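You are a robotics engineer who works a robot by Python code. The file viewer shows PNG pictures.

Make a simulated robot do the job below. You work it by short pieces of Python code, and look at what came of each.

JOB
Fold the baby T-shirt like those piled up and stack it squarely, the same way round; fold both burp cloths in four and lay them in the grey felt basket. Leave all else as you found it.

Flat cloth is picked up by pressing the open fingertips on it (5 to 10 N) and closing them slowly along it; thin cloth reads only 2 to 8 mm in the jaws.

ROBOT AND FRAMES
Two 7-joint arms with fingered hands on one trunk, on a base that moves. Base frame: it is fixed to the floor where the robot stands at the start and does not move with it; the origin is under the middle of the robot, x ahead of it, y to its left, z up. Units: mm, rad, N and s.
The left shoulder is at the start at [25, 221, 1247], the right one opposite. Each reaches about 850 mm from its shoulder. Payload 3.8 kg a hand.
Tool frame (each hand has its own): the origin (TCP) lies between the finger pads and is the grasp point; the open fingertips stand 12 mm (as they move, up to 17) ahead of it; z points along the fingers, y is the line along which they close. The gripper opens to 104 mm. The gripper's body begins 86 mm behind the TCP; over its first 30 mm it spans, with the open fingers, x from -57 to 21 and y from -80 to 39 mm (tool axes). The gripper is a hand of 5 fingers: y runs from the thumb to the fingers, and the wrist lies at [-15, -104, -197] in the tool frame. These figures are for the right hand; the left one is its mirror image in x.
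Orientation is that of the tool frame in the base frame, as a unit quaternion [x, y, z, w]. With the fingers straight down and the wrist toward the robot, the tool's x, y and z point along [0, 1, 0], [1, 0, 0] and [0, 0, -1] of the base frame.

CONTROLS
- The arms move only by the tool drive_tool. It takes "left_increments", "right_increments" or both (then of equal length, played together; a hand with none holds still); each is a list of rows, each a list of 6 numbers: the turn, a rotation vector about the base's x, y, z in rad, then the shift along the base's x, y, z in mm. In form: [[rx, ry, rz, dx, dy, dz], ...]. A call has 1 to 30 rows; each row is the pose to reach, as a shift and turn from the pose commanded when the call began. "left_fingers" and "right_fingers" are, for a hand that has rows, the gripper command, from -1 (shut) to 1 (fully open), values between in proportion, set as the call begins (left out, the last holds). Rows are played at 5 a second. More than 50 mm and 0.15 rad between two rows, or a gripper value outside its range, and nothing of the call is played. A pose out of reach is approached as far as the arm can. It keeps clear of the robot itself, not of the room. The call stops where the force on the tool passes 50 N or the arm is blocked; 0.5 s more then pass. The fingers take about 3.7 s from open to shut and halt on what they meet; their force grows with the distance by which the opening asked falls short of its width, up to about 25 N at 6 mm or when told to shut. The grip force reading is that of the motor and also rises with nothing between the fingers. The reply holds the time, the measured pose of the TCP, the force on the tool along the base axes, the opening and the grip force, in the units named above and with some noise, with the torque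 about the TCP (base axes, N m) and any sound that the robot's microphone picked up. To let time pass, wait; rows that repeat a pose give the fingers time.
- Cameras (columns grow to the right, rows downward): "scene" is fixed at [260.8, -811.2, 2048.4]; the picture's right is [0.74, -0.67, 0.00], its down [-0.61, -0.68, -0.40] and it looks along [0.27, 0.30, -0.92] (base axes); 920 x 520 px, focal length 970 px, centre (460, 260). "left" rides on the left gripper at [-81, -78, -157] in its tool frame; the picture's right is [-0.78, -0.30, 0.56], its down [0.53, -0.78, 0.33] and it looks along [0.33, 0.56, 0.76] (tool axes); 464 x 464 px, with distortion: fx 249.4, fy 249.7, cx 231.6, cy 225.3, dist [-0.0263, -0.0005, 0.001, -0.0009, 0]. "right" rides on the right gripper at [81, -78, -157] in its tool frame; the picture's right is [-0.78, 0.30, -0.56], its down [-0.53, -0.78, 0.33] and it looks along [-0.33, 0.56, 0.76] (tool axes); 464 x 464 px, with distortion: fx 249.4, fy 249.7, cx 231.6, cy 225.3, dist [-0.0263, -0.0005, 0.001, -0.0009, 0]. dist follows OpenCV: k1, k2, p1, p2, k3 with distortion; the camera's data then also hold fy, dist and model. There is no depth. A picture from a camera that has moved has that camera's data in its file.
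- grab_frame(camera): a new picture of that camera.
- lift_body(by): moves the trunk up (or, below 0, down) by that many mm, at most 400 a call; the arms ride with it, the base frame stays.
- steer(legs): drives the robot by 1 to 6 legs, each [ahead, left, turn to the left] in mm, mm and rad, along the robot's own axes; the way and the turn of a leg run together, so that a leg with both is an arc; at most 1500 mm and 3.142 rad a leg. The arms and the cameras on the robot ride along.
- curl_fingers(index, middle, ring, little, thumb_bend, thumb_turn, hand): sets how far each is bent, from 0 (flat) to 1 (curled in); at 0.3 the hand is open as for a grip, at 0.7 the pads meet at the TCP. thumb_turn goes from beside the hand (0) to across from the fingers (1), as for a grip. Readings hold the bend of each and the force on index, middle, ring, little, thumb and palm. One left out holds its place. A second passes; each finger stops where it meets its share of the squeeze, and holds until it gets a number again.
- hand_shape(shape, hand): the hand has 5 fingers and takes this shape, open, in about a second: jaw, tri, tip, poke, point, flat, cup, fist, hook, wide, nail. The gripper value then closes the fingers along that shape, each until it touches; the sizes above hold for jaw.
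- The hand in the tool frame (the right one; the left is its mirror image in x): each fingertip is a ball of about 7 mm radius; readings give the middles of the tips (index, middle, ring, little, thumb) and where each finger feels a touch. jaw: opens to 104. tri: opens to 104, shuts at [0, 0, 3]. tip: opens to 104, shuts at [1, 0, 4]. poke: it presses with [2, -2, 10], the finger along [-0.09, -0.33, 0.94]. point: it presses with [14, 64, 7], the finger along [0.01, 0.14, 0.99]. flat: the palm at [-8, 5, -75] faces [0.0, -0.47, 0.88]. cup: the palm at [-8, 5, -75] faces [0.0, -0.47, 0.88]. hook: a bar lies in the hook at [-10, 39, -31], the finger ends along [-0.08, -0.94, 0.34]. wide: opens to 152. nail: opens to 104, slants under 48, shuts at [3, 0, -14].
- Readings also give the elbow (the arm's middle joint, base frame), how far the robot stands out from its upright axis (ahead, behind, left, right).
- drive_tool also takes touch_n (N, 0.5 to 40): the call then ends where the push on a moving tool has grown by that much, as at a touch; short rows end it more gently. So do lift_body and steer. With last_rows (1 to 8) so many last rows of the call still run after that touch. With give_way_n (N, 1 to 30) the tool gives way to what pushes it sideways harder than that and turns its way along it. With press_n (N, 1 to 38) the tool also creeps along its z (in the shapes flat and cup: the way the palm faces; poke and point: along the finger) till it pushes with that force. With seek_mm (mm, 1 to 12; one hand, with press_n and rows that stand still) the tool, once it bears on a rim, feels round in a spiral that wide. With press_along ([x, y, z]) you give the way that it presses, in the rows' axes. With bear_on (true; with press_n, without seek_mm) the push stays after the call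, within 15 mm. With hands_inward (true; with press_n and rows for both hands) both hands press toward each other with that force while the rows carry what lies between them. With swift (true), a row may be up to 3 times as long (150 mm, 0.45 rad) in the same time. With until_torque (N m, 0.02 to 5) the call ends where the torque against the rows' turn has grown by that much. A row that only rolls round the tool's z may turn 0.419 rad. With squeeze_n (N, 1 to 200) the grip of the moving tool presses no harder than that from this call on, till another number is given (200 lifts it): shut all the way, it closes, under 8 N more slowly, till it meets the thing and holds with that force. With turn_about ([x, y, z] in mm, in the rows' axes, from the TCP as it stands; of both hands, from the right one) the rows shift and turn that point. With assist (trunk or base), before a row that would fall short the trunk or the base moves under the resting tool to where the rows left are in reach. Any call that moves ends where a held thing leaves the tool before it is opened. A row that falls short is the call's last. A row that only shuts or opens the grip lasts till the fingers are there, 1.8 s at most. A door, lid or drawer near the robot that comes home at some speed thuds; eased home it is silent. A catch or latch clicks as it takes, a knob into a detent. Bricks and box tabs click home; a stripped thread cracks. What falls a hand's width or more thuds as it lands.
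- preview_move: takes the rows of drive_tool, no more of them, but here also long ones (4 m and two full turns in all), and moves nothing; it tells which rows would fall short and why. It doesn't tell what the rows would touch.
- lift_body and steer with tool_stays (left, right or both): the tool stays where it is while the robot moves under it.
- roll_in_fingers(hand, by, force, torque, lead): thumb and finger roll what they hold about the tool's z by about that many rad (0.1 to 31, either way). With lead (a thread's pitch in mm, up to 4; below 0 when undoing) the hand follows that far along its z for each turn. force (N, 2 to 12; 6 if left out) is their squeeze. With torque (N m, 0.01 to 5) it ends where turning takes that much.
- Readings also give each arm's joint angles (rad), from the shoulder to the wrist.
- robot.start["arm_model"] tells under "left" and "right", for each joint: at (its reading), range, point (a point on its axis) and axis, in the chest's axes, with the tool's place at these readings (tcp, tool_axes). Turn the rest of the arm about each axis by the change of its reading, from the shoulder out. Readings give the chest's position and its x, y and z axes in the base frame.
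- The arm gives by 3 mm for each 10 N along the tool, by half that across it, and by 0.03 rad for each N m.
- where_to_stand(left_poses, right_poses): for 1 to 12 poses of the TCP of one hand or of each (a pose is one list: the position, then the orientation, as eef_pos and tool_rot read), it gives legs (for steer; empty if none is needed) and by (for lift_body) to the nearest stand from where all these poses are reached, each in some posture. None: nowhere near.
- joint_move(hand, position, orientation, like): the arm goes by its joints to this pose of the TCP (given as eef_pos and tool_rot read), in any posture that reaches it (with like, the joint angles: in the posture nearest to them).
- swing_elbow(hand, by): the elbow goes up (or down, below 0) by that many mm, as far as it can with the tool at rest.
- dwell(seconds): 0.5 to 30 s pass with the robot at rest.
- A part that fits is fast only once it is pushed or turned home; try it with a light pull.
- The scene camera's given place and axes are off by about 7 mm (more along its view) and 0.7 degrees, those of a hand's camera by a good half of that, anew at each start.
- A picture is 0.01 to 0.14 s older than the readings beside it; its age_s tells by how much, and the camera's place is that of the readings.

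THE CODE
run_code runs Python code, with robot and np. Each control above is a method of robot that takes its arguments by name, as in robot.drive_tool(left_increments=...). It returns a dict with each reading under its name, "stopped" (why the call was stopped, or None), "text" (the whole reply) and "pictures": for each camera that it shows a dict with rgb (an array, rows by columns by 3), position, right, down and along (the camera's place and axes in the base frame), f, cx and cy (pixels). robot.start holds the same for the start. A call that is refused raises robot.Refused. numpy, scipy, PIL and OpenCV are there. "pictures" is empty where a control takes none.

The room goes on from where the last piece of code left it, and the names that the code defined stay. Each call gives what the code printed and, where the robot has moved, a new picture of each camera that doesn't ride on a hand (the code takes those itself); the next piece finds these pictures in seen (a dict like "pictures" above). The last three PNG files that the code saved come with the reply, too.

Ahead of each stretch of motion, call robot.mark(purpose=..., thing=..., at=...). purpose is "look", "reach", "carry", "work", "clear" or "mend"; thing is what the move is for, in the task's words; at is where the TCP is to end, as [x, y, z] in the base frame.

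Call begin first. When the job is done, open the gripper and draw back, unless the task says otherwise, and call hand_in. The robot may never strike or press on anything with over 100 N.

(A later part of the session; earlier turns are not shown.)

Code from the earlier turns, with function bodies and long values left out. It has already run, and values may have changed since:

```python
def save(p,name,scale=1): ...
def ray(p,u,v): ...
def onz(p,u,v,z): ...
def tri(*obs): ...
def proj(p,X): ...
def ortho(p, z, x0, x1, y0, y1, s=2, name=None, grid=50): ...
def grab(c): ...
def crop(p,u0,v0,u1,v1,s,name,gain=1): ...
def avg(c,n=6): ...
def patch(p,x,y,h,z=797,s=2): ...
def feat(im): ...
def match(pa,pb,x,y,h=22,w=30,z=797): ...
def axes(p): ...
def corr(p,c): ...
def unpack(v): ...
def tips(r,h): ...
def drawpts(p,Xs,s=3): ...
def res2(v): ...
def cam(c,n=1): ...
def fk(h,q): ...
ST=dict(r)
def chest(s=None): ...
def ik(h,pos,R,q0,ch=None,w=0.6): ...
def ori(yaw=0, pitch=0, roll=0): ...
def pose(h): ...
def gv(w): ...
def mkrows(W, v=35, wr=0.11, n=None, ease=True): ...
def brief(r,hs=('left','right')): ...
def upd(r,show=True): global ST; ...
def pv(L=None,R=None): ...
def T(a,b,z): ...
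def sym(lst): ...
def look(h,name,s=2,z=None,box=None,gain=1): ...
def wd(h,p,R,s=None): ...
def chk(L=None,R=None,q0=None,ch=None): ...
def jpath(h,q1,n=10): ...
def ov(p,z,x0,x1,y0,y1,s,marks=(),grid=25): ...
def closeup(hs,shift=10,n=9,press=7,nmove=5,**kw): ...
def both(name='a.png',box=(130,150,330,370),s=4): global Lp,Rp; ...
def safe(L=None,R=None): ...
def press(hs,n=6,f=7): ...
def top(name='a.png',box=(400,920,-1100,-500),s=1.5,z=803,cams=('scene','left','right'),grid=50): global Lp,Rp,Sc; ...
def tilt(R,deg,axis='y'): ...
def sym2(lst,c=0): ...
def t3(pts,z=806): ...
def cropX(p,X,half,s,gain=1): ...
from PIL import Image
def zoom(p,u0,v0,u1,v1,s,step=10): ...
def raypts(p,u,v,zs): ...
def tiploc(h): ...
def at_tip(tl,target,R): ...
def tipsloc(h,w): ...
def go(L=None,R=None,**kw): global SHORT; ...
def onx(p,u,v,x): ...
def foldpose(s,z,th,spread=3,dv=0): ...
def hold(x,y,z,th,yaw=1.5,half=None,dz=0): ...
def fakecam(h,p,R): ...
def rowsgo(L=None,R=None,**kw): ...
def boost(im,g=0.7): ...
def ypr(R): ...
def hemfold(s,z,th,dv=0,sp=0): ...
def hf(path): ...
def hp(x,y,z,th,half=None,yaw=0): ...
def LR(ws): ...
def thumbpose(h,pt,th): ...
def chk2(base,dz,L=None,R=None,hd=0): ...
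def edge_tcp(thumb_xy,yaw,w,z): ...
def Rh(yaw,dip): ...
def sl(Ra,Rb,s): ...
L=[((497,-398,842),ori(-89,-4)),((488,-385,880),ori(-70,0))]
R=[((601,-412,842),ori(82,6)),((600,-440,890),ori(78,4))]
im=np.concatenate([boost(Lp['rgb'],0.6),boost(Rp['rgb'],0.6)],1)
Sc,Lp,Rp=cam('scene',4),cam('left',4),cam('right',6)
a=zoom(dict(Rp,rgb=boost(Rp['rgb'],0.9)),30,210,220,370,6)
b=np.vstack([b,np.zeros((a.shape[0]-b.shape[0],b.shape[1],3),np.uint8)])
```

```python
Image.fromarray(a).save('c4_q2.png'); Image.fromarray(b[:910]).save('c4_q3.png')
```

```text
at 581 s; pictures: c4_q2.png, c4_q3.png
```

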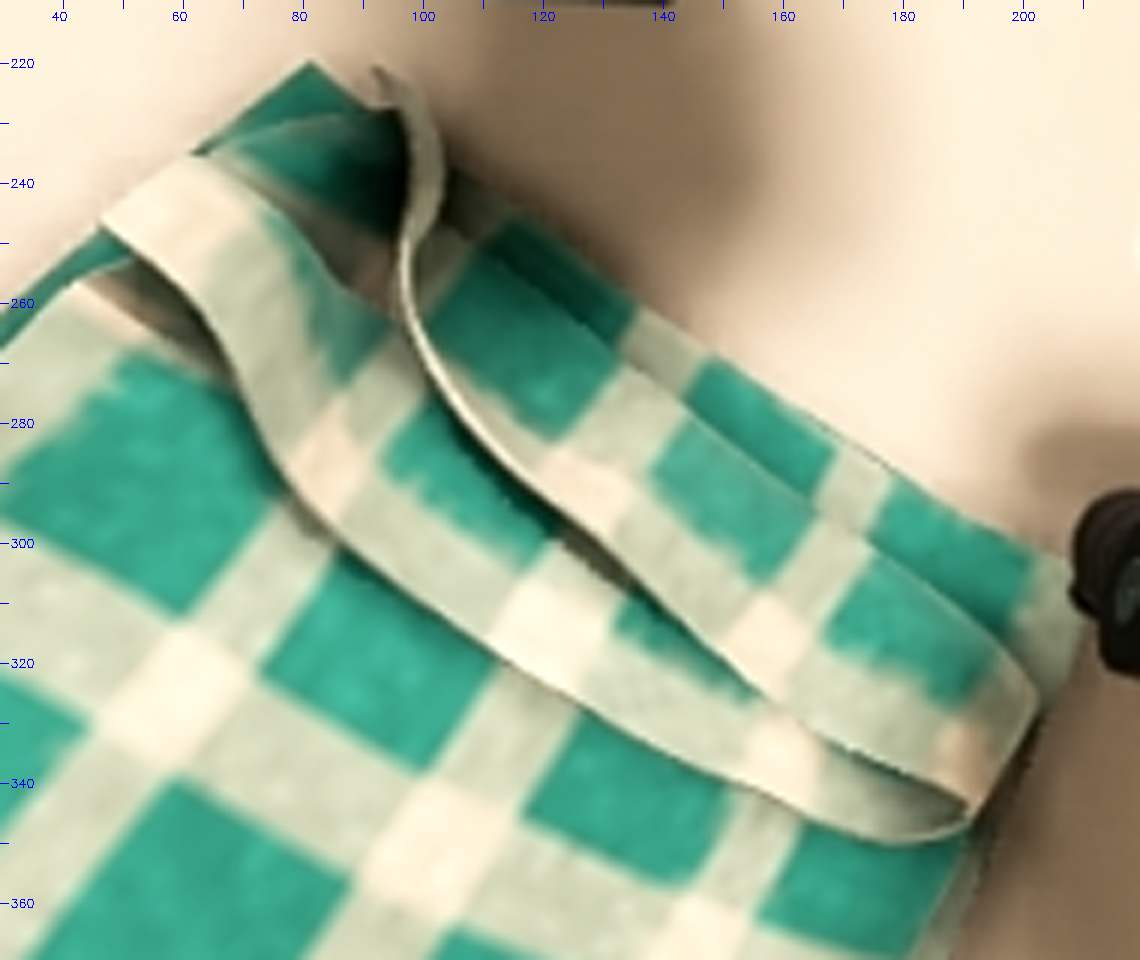

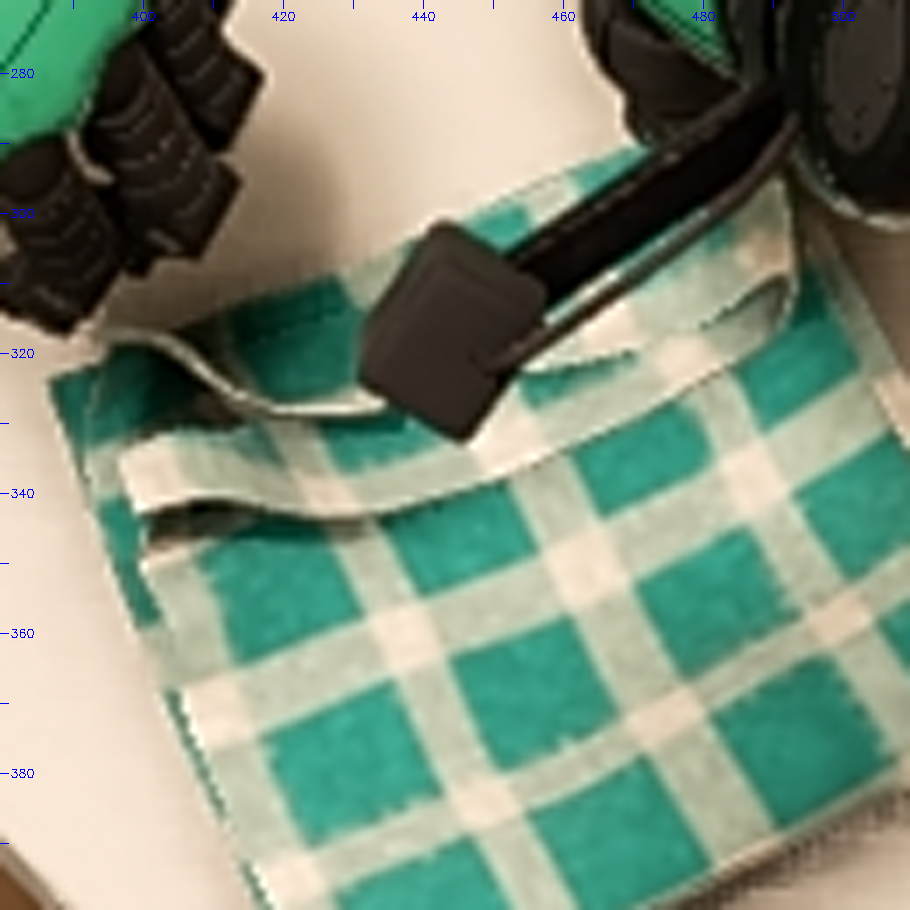

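```python
robot.mark(purpose='mend',thing='teal burp cloth',at=[572,-455,818])
t0=np.array([561,-488,826.])
R=[((572,-482,860),ori(73,6)),(t0+[0,0,10],ori(71,7)),(t0,ori(71,7))]
if safe(R=R): go(R=R,n=8,rw=16,show=False)
press(['right'],5,4)
u_=np.array([np.cos(np.radians(71)),np.sin(np.radians(71)),0]); dR=(ori(71,2)*ori(71,7).inv()).as_rotvec()
rows=[[*(dR*min(1,(i+1)/7)).round(4),*(u_*34*min(1,(i+1)/12)).round(2)] for i in range(14)]
upd(robot.drive_tool(right_increments=rows,right_fingers=gv(86),press_n=4))
print(tips(ST,'right').round())
top('c4_s.png',box=(420,660,-640,-380),s=2.4,z=810,grid=20)
im=np.concatenate([boost(Lp['rgb'],0.6),boost(Rp['rgb'],0.6)],1)
Image.fromarray(im).resize((1856,928),Image.LANCZOS).save('c4_t.png')
```

```text
t 584.9 stopped: None
  left [487.6, -384.7, 880.2] ypr [-70.  -0.  -0.] F [0.5, 0.0, -0.1] w 27.8 g 0.0 ff [0.0, 0.0, 0.1, 0.0, 0.1, 0.1] q [1.6, 1.06, -1.84, 1.96, 1.71, -0.69, -0.48] el [254.1, -49.8, 1173.9]
  right [561.1, -487.5, 818.2] ypr [71.  7.  0.] F [0.3, -0.8, 0.6] w 15.9 g 0.0 ff [0.1, 0.0, 0.1, 0.0, 0.0, 0.0] q [1.1, 0.53, -1.35, 1.48, 1.42, -0.74, -0.47] el [319.1, -855.9, 1055.0]
   right joints allow a turn about the tool's z of: [2.094, -1.396]
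t 588.3 stopped: None
  left [487.4, -384.6, 880.3] ypr [-70.  -0.  -0.] F [0.3, 0.0, -0.3] w 27.8 g 0.0 ff [0.0, 0.0, 0.1, 0.0, 0.1, 0.0] q [1.6, 1.06, -1.84, 1.96, 1.71, -0.69, -0.48] el [254.1, -49.8, 1173.9]
  right [572.9, -455.0, 815.4] ypr [71.  2.  0.] F [-0.3, -0.3, 4.0] w 85.3 g 0.0 ff [0.0, 0.0, 0.0, 0.0, 0.0, 0.1] q [1.16, 0.37, -1.38, 1.33, 1.37, -0.82, -0.41] el [339.9, -810.9, 1060.0]
   right joints allow a turn about the tool's z of: [1.396, -1.047]
[[ 584. -406.  813.]
 [ 599. -411.  813.]
 [ 616. -416.  817.]
 [ 631. -421.  832.]
 [ 556. -503.  810.]]
at 588 s; pictures: scene, c4_s.png, c4_t.png
```

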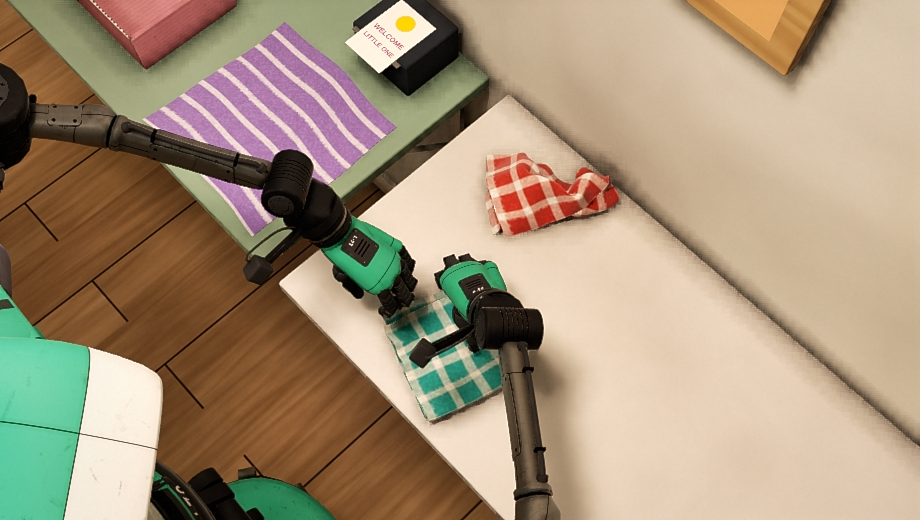

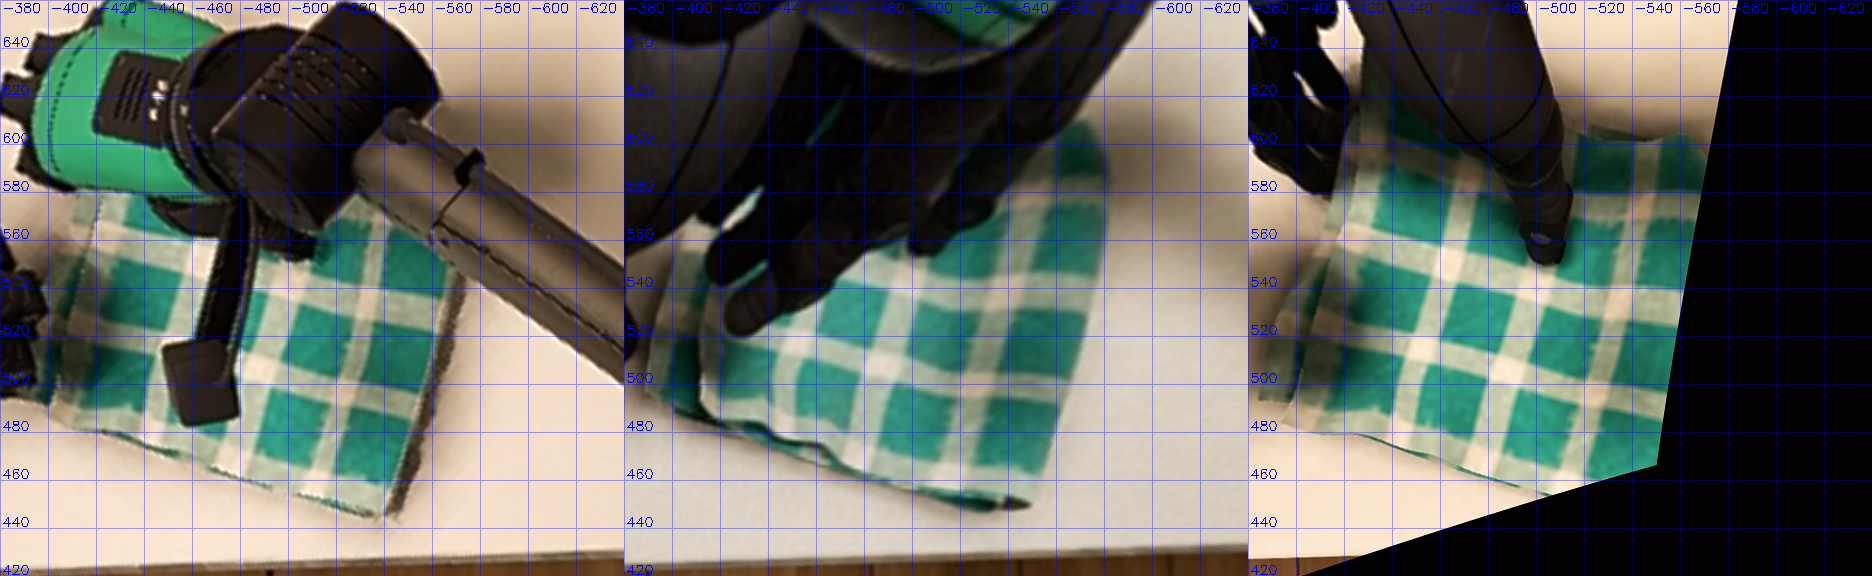

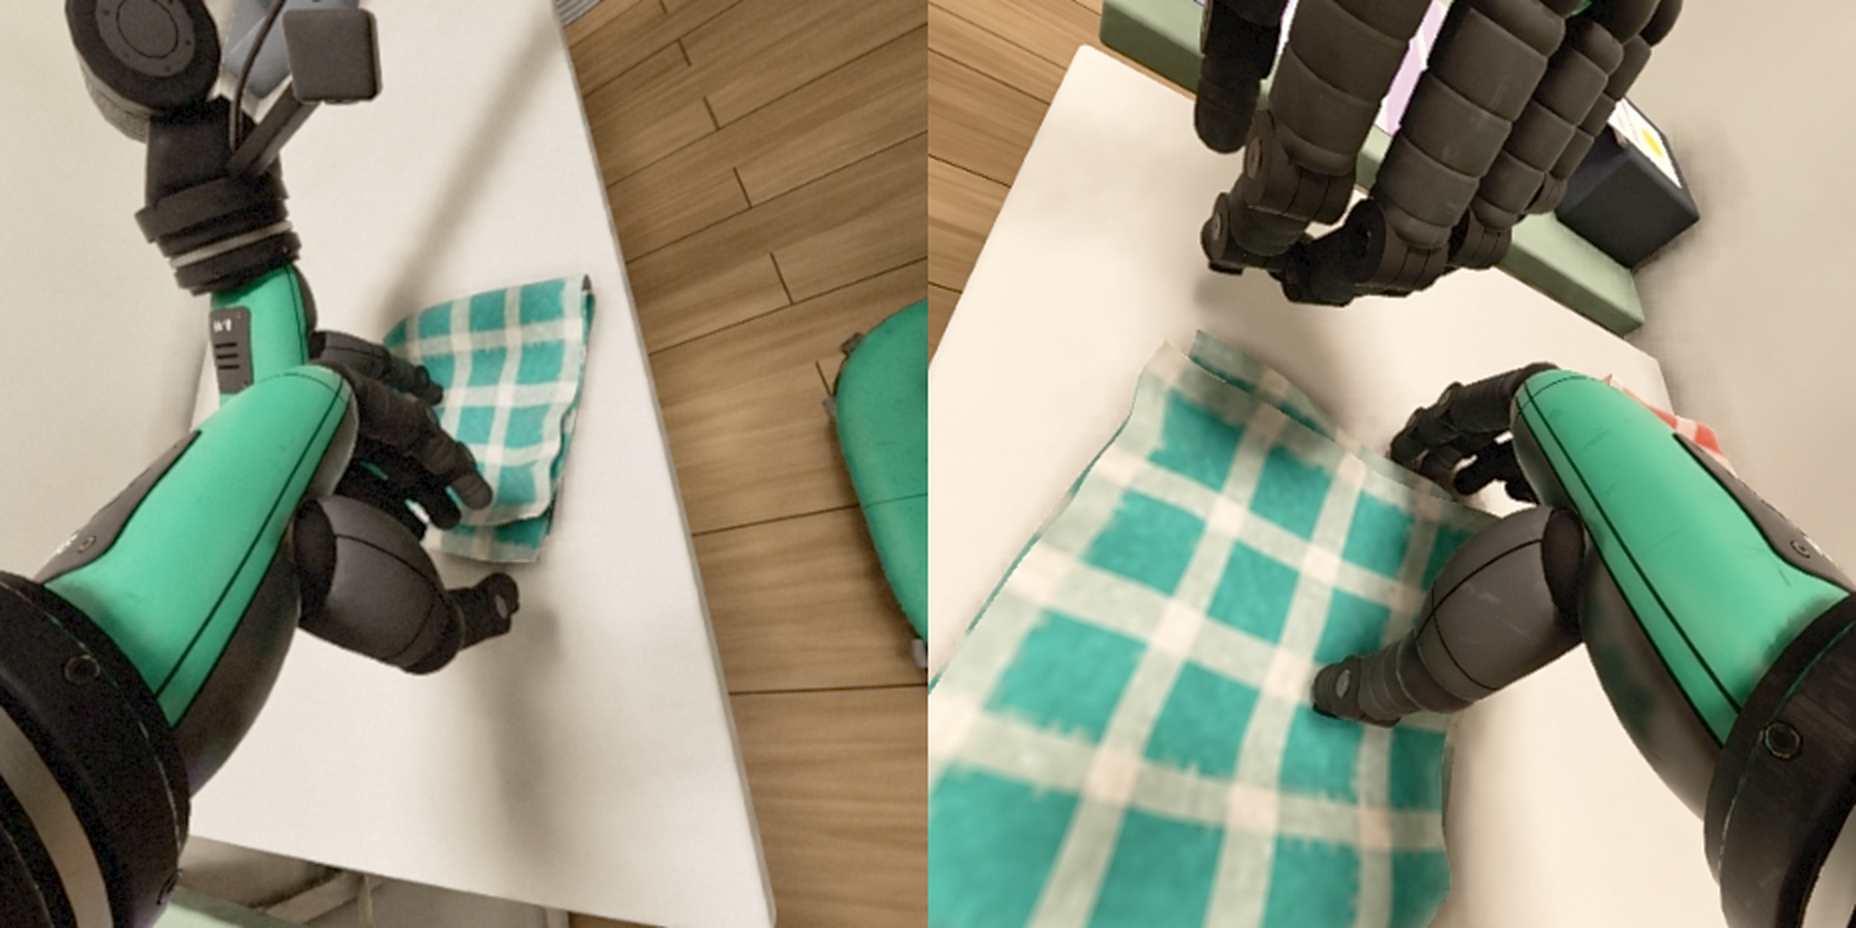

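```python
pr,Rr=pose('right')
robot.mark(purpose='reach',thing='teal burp cloth',at=[521,-481,824])
R=[(pr+[0,0,35],Rr),((540,-600,900),ori(60,20)),((450,-660,880),ori(50,45)),((400,-670,850),ori(45,58))]
L=[((487,-385,882),ori(-72,0)),((498,-415,878),ori(-80,0)),((517,-472,852),ori(-89,0)),((521,-481,825),ori(-90,0))]
if safe(L,R): go(L=L,R=R,n=17,lw=80,rw=68)
print(tips(ST,'left').round())
top('c4_u.png',box=(400,660,-620,-360),s=2.4,z=808,grid=20)
```

```text
t 592.5 stopped: None
  left [521.4, -481.6, 824.5] ypr [-90.  -0.  -0.] F [0.2, 0.0, -0.3] w 79.6 g 0.0 ff [0.1, 0.0, 0.1, 0.0, 0.0, 0.1] q [1.45, 0.63, -1.77, 1.54, 1.92, -0.77, -0.91] el [333.9, -142.0, 1131.8]
  right [399.4, -670.1, 847.8] ypr [45. 58. -0.] F [-0.4, -1.7, 1.2] w 69.2 g 0.1 ff [0.0, 0.0, 0.0, 0.1, 0.0, 0.1] q [-0.61, 0.45, 0.09, 2.02, 2.43, -0.74, -2.08] el [-57.1, -864.0, 974.0]
   left joints allow a turn about the tool's z of: [2.269, -0.349] | right joints allow a turn about the tool's z of: [1.92, -3.316]
[[ 515. -528.  820.]
 [ 533. -528.  820.]
 [ 549. -529.  824.]
 [ 566. -529.  840.]
 [ 521. -433.  822.]]
at 592 s; pictures: scene, c4_u.png
```

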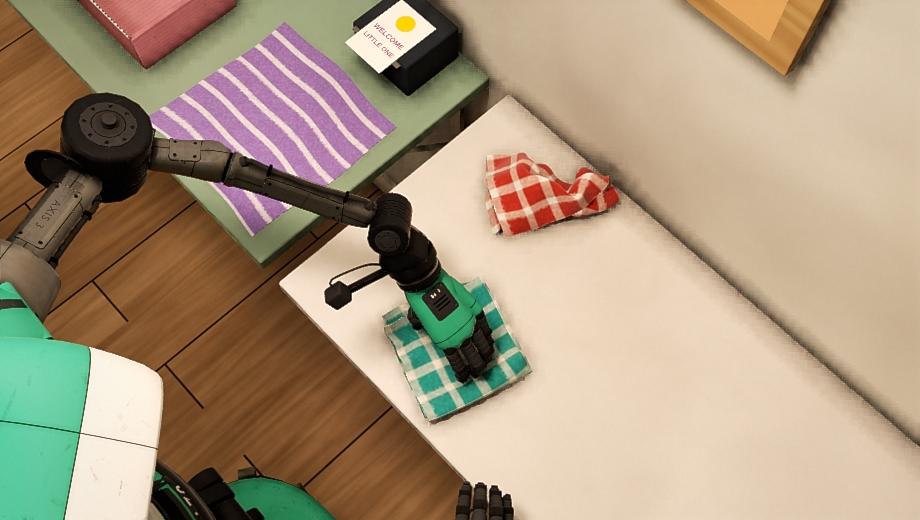

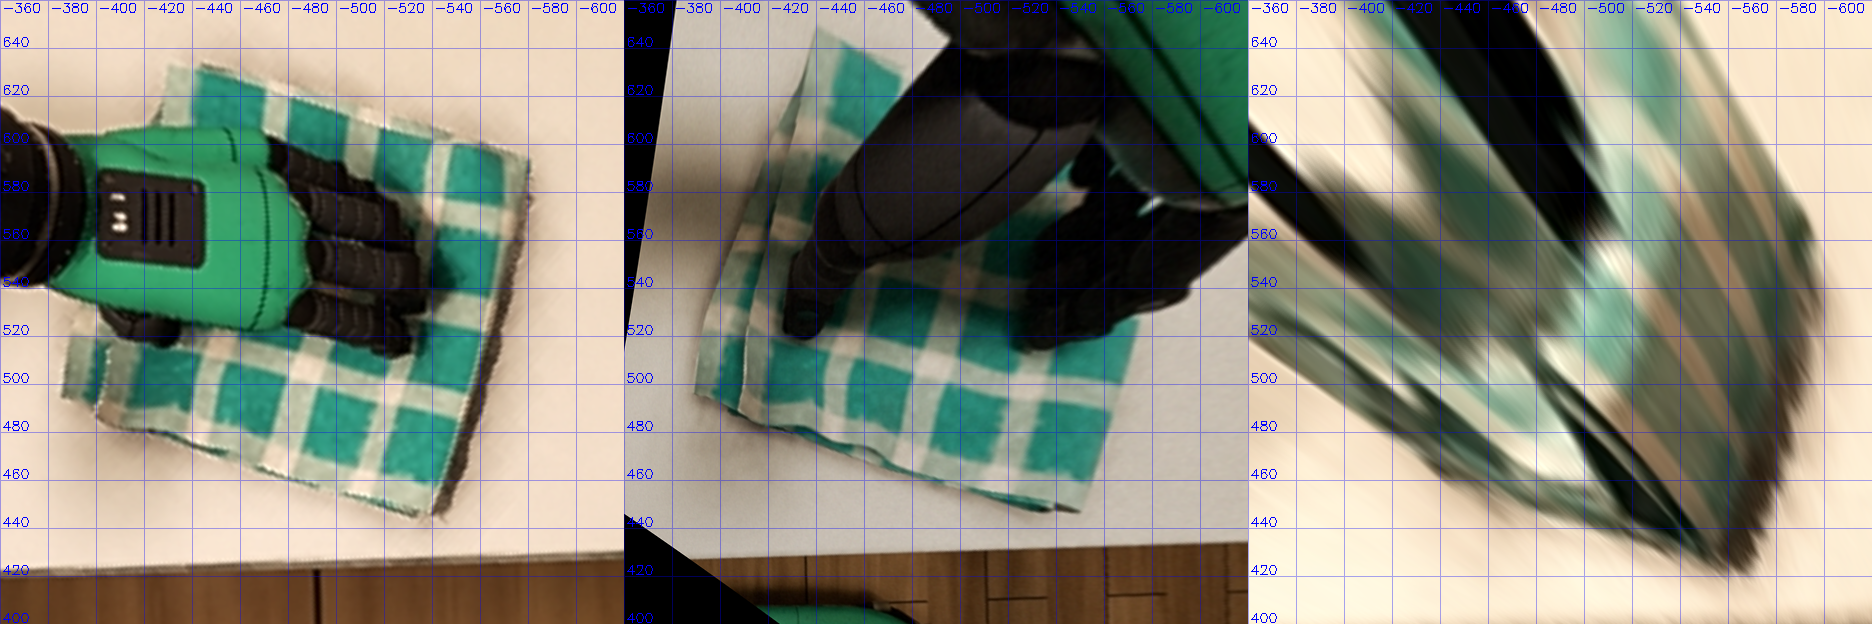

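```python
robot.mark(purpose='work',thing='teal burp cloth',at=[454,-495,816])
press(['left'],6,4)
p,_R=pose('left'); d=np.array([454.5,-495.4,0])-[p[0],p[1],0]
N=9; s=np.arange(1,N+1)/N; s=s-0.3*np.sin(2*np.pi*s)/(2*np.pi)
rows=[[0,0,round(np.radians(18.7)*k,4),*(d*k).round(2)] for k in s]
upd(robot.drive_tool(left_increments=rows,press_n=4))
print(tips(ST,'left').round())
top('c4_v.png',box=(360,620,-620,-360),s=2.4,z=808,grid=20)
im=np.concatenate([boost(Lp['rgb'],0.6),boost(Rp['rgb'],0.6)],1)
Image.fromarray(im).resize((1856,928),Image.LANCZOS).save('c4_w.png')
```

```text
t 594.2 stopped: None
  left [521.3, -481.7, 816.9] ypr [-90.   0.  -0.] F [0.5, 0.0, 3.5] w 79.3 g 0.2 ff [0.0, 0.1, 0.0, 0.0, 0.1, 0.0] q [1.43, 0.62, -1.77, 1.53, 1.92, -0.76, -0.92] el [332.9, -144.2, 1128.1]
  right [399.2, -669.8, 848.1] ypr [45. 58. -0.] F [-0.4, -1.7, 1.3] w 69.2 g 0.1 ff [0.0, 0.0, 0.1, 0.0, 0.1, 0.0] q [-0.61, 0.45, 0.09, 2.02, 2.43, -0.74, -2.08] el [-57.1, -865.0, 974.1]
   left joints allow a turn about the tool's z of: [2.269, -0.349]
t 596.5 stopped: None
  left [455.8, -495.0, 817.6] ypr [-71.   0.   0.] F [1.1, -0.1, 2.4] w 48.4 g 1.9 ff [0.0, 0.0, 0.0, 0.1, 0.0, 0.0] q [1.52, 0.74, -1.94, 1.93, 1.26, -0.53, 0.04] el [318.0, -113.8, 1147.9]
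  right [399.1, -669.8, 848.2] ypr [45. 58. -0.] F [-0.3, -1.5, 1.1] w 69.2 g 0.1 ff [0.0, 0.0, 0.0, 0.0, 0.0, 0.0] q [-0.61, 0.45, 0.09, 2.02, 2.43, -0.74, -2.08] el [-57.1, -865.0, 974.1]
   left joints allow a turn about the tool's z of: [0.0, -2.793]
[[ 460. -526.  814.]
 [ 477. -523.  814.]
 [ 490. -513.  817.]
 [ 505. -510.  830.]
 [ 447. -467.  814.]]
at 597 s; pictures: scene, c4_v.png, c4_w.png
```

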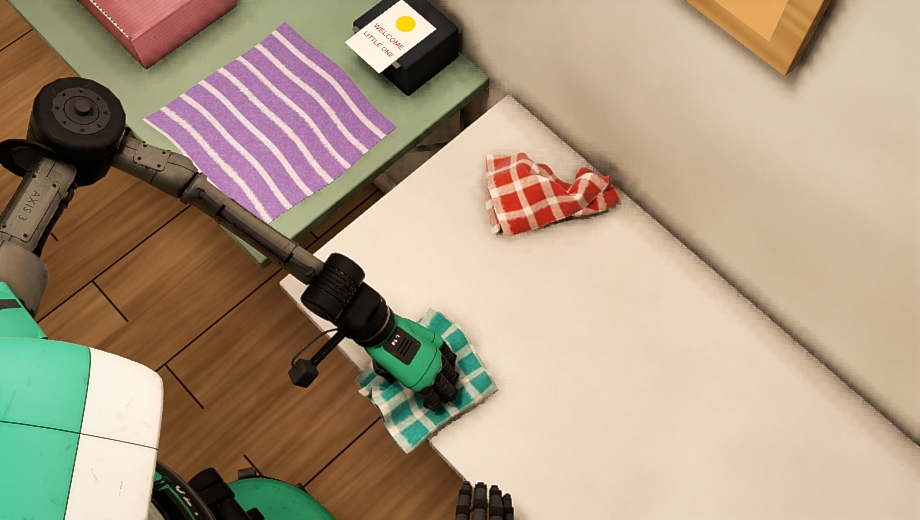

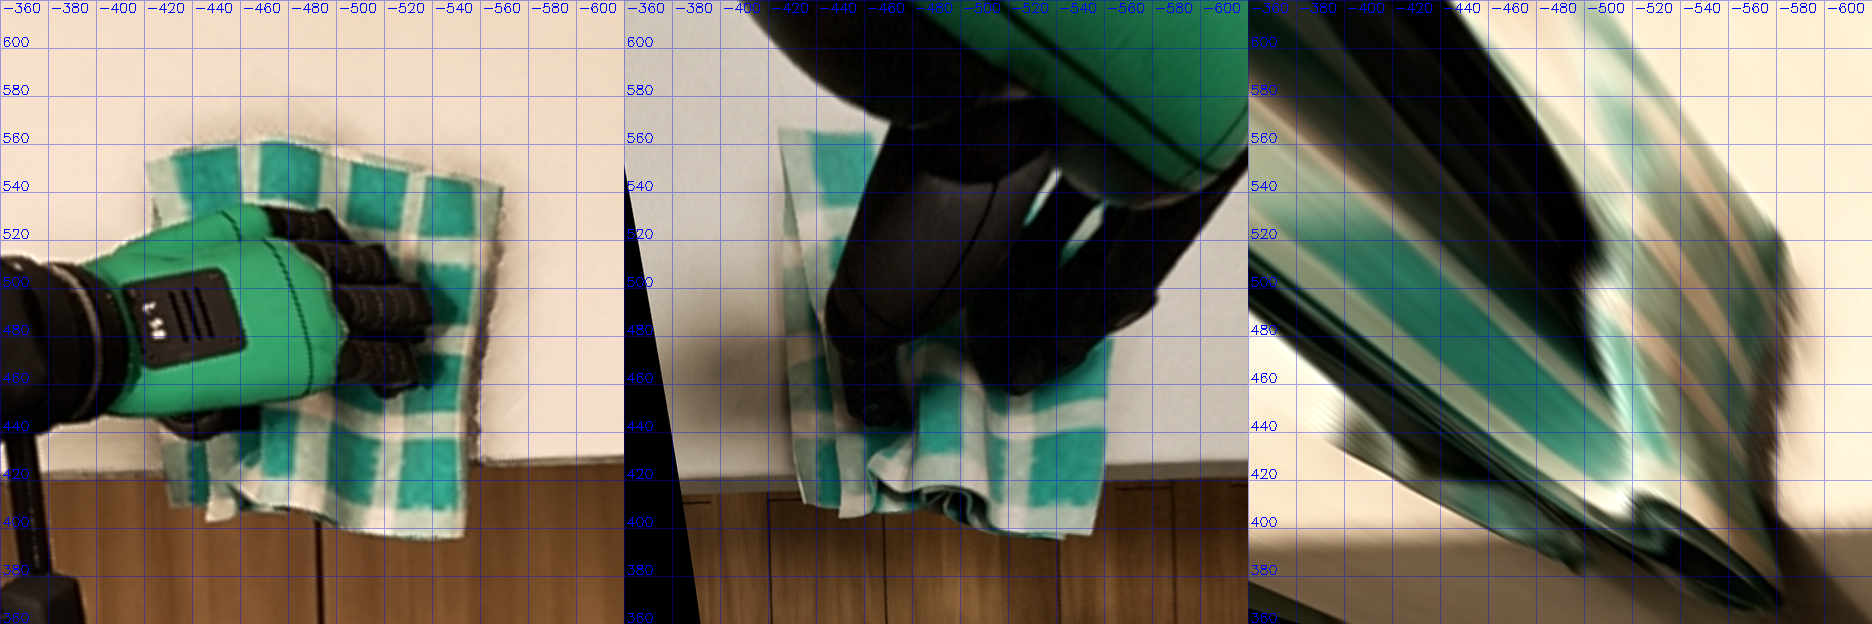

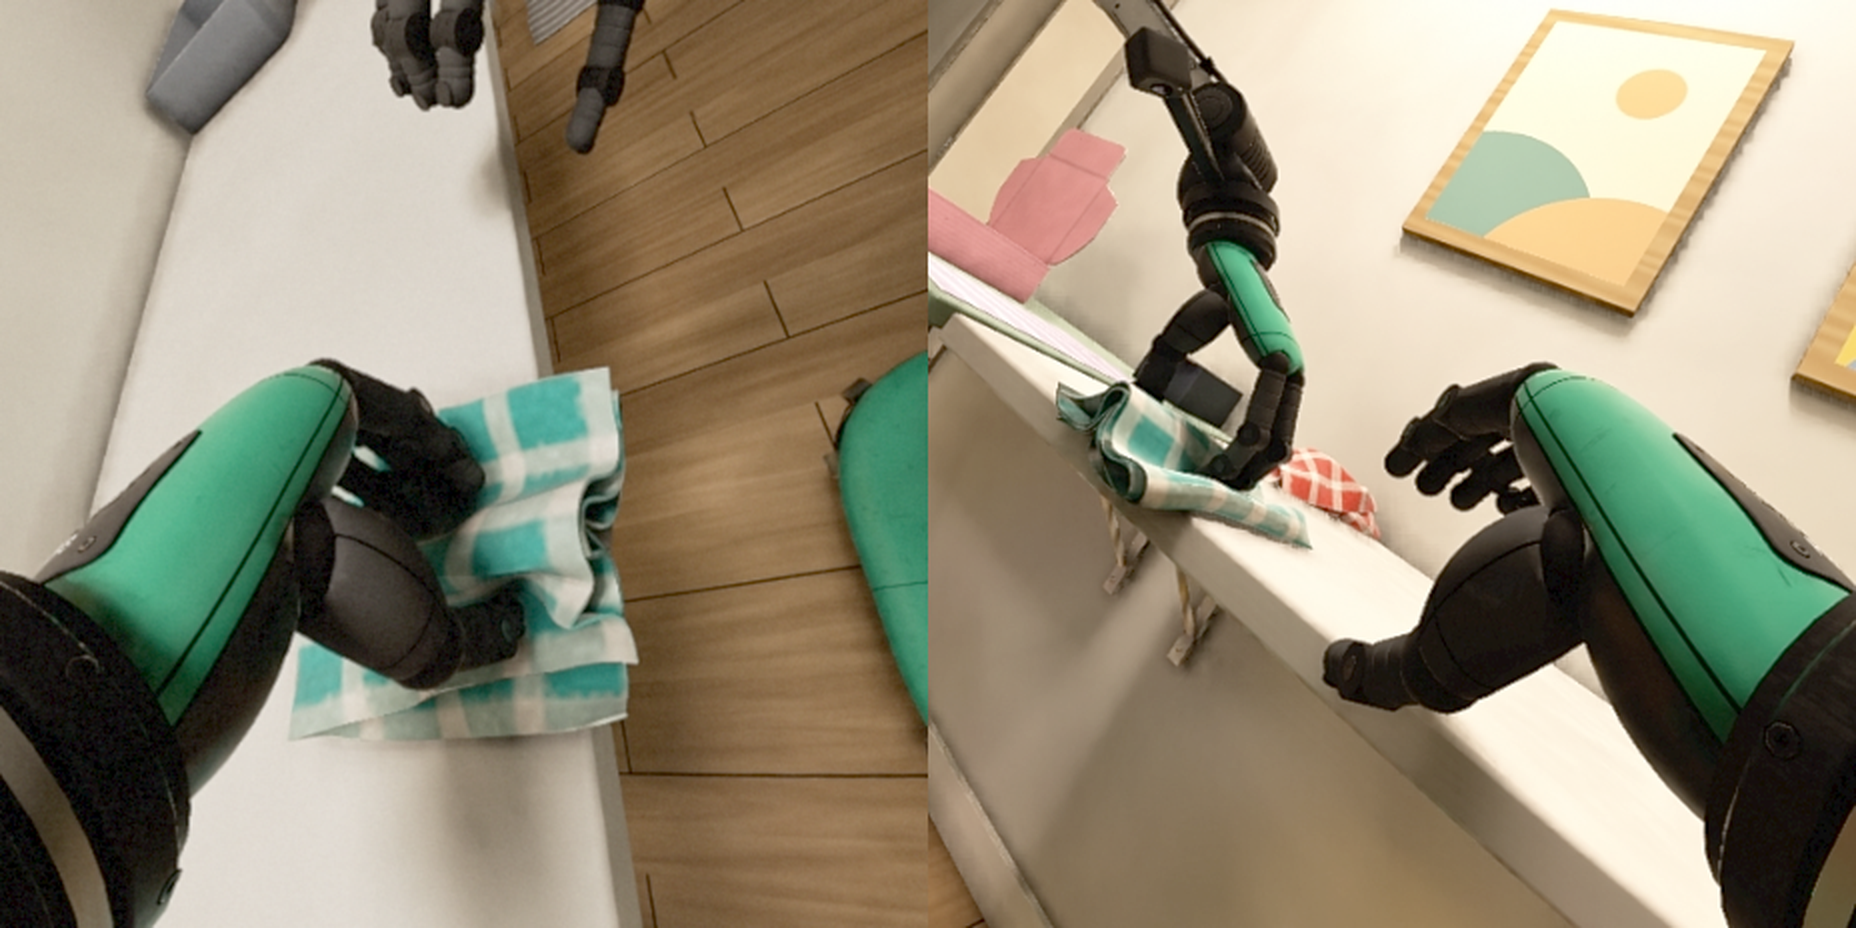

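```python
robot.mark(purpose='mend',thing='teal burp cloth',at=[452,-495,817])
upd(robot.drive_tool(left_increments=[[0,0,0,-3*min(1,(i+1)/5),0,0] for i in range(7)],left_fingers=gv(84),press_n=4))
print(tips(ST,'left').round())
top('c4_x.png',box=(360,620,-620,-360),s=2.4,z=808,grid=20,cams=('scene','left'))
im=np.concatenate([boost(Lp['rgb'],0.6),boost(Rp['rgb'],0.6)],1)
Image.fromarray(im).resize((1856,928),Image.LANCZOS).save('c4_y.png')
```

```text
t 599.2 stopped: None
  left [451.8, -495.1, 817.3] ypr [-71.   0.   0.] F [0.9, -1.0, 4.2] w 43.2 g 0.4 ff [0.0, 0.0, 0.1, 0.0, 0.0, 0.1] q [1.52, 0.75, -1.94, 1.94, 1.24, -0.53, 0.05] el [316.9, -113.0, 1147.9]
  right [399.1, -669.9, 848.1] ypr [45. 58. -0.] F [-0.3, -1.5, 1.2] w 69.2 g 0.0 ff [0.0, 0.0, 0.1, 0.0, 0.0, 0.1] q [-0.61, 0.45, 0.09, 2.02, 2.43, -0.74, -2.08] el [-57.1, -865.0, 974.1]
   left joints allow a turn about the tool's z of: [0.0, -2.793]
[[ 456. -526.  814.]
 [ 472. -519.  814.]
 [ 486. -510.  818.]
 [ 500. -507.  830.]
 [ 443. -469.  816.]]
at 599 s; pictures: scene, c4_x.png, c4_y.png
```

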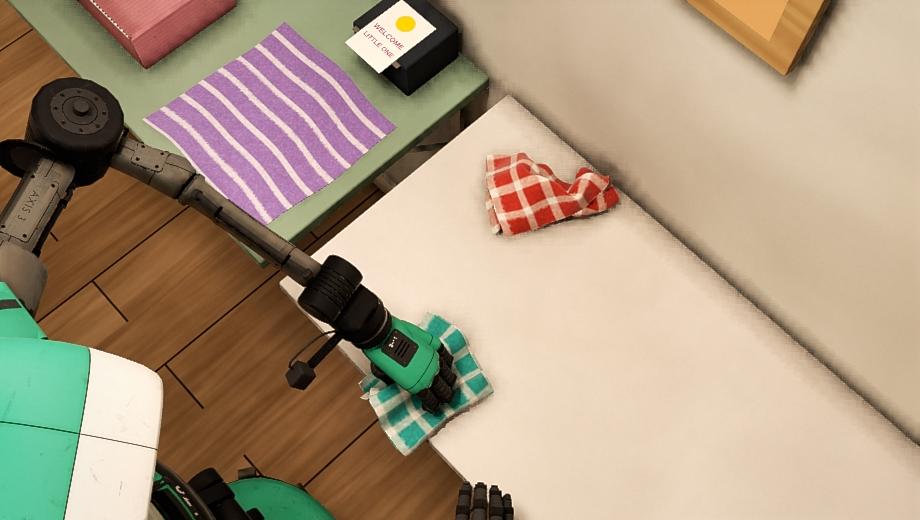

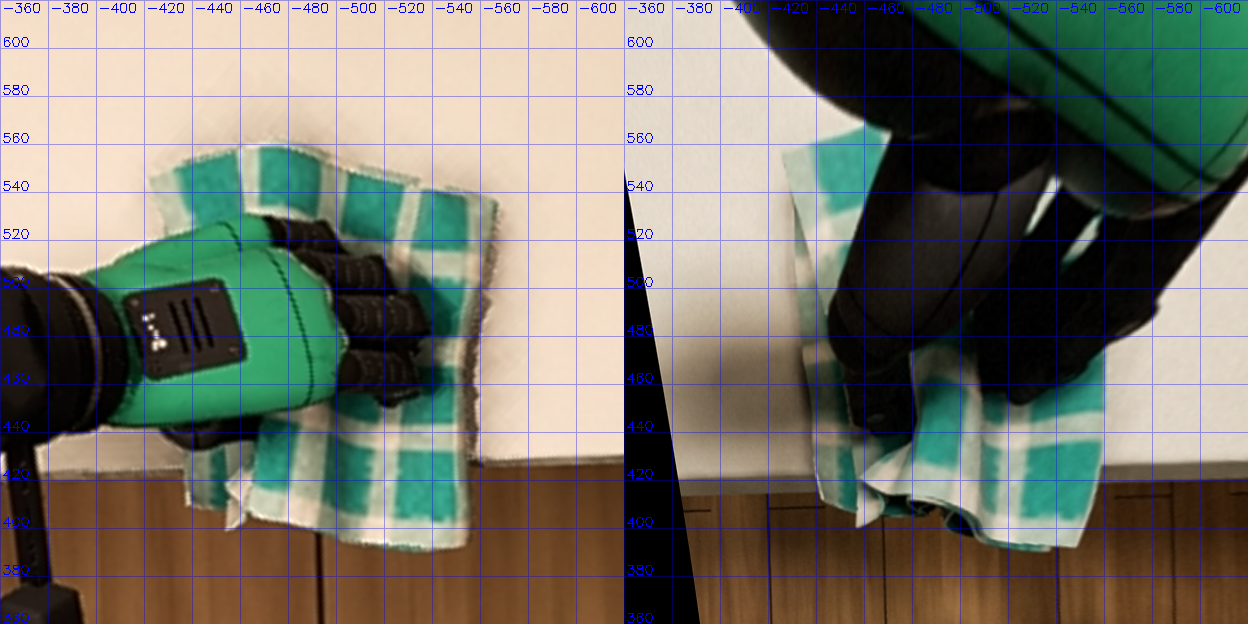

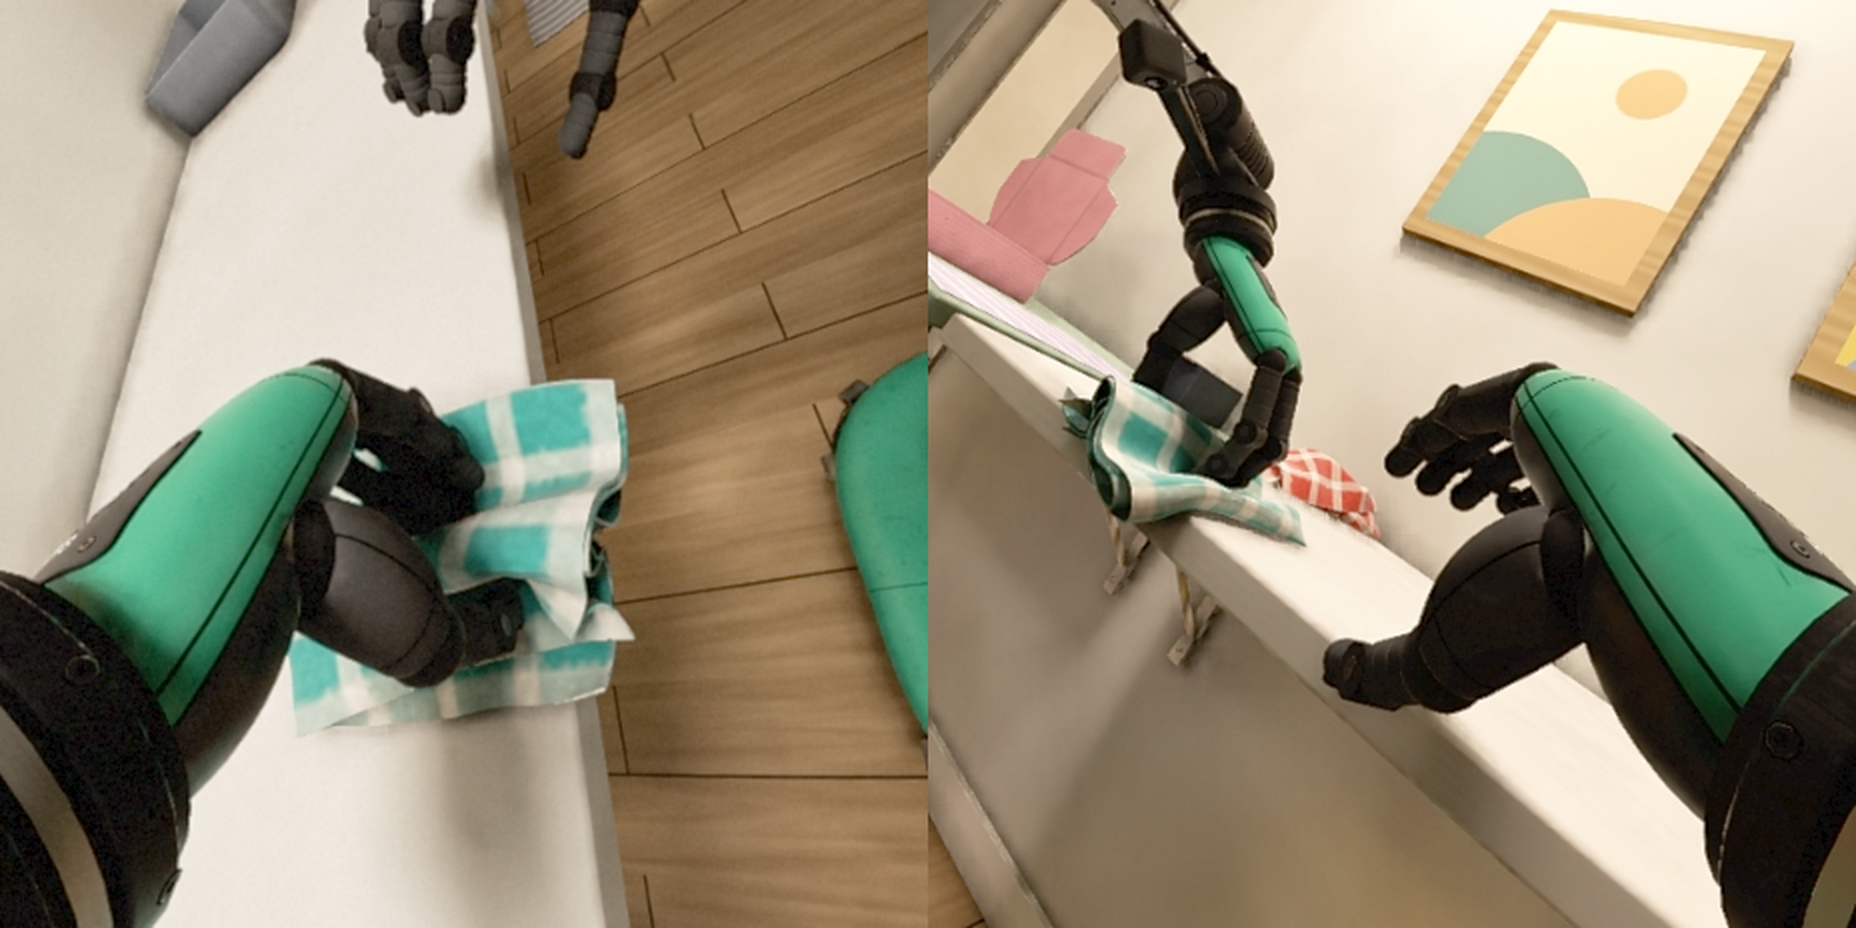

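```python
upd(robot.drive_tool(left_increments=[[0,0,0,0,0,0] for i in range(8)],left_fingers=gv(96),press_n=2.5))
print(tips(ST,'left').round())
top('c4_z.png',box=(360,620,-620,-360),s=2.4,z=808,grid=20,cams=('scene','left'))
im=np.concatenate([boost(Lp['rgb'],0.6),boost(Rp['rgb'],0.6)],1)
Image.fromarray(im).resize((1856,928),Image.LANCZOS).save('c5_a.png')
```

```text
t 601.8 stopped: None
  left [451.8, -495.5, 817.0] ypr [-71.   0.  -0.] F [0.2, -0.2, 2.8] w 94.4 g 0.0 ff [0.1, 0.0, 0.0, 0.0, 0.0, 0.0] q [1.52, 0.74, -1.94, 1.94, 1.24, -0.53, 0.06] el [317.0, -113.1, 1147.0]
  right [399.2, -669.8, 848.2] ypr [45. 58. -0.] F [-0.3, -1.6, 1.2] w 69.2 g 0.2 ff [0.0, 0.1, 0.0, 0.1, 0.0, 0.0] q [-0.61, 0.45, 0.09, 2.02, 2.43, -0.74, -2.08] el [-57.1, -865.0, 974.1]
   left joints allow a turn about the tool's z of: [0.0, -2.793]
[[ 463. -547.  812.]
 [ 480. -543.  813.]
 [ 496. -538.  817.]
 [ 508. -530.  832.]
 [ 434. -444.  814.]]
at 602 s; pictures: scene, c4_z.png, c5_a.png
```

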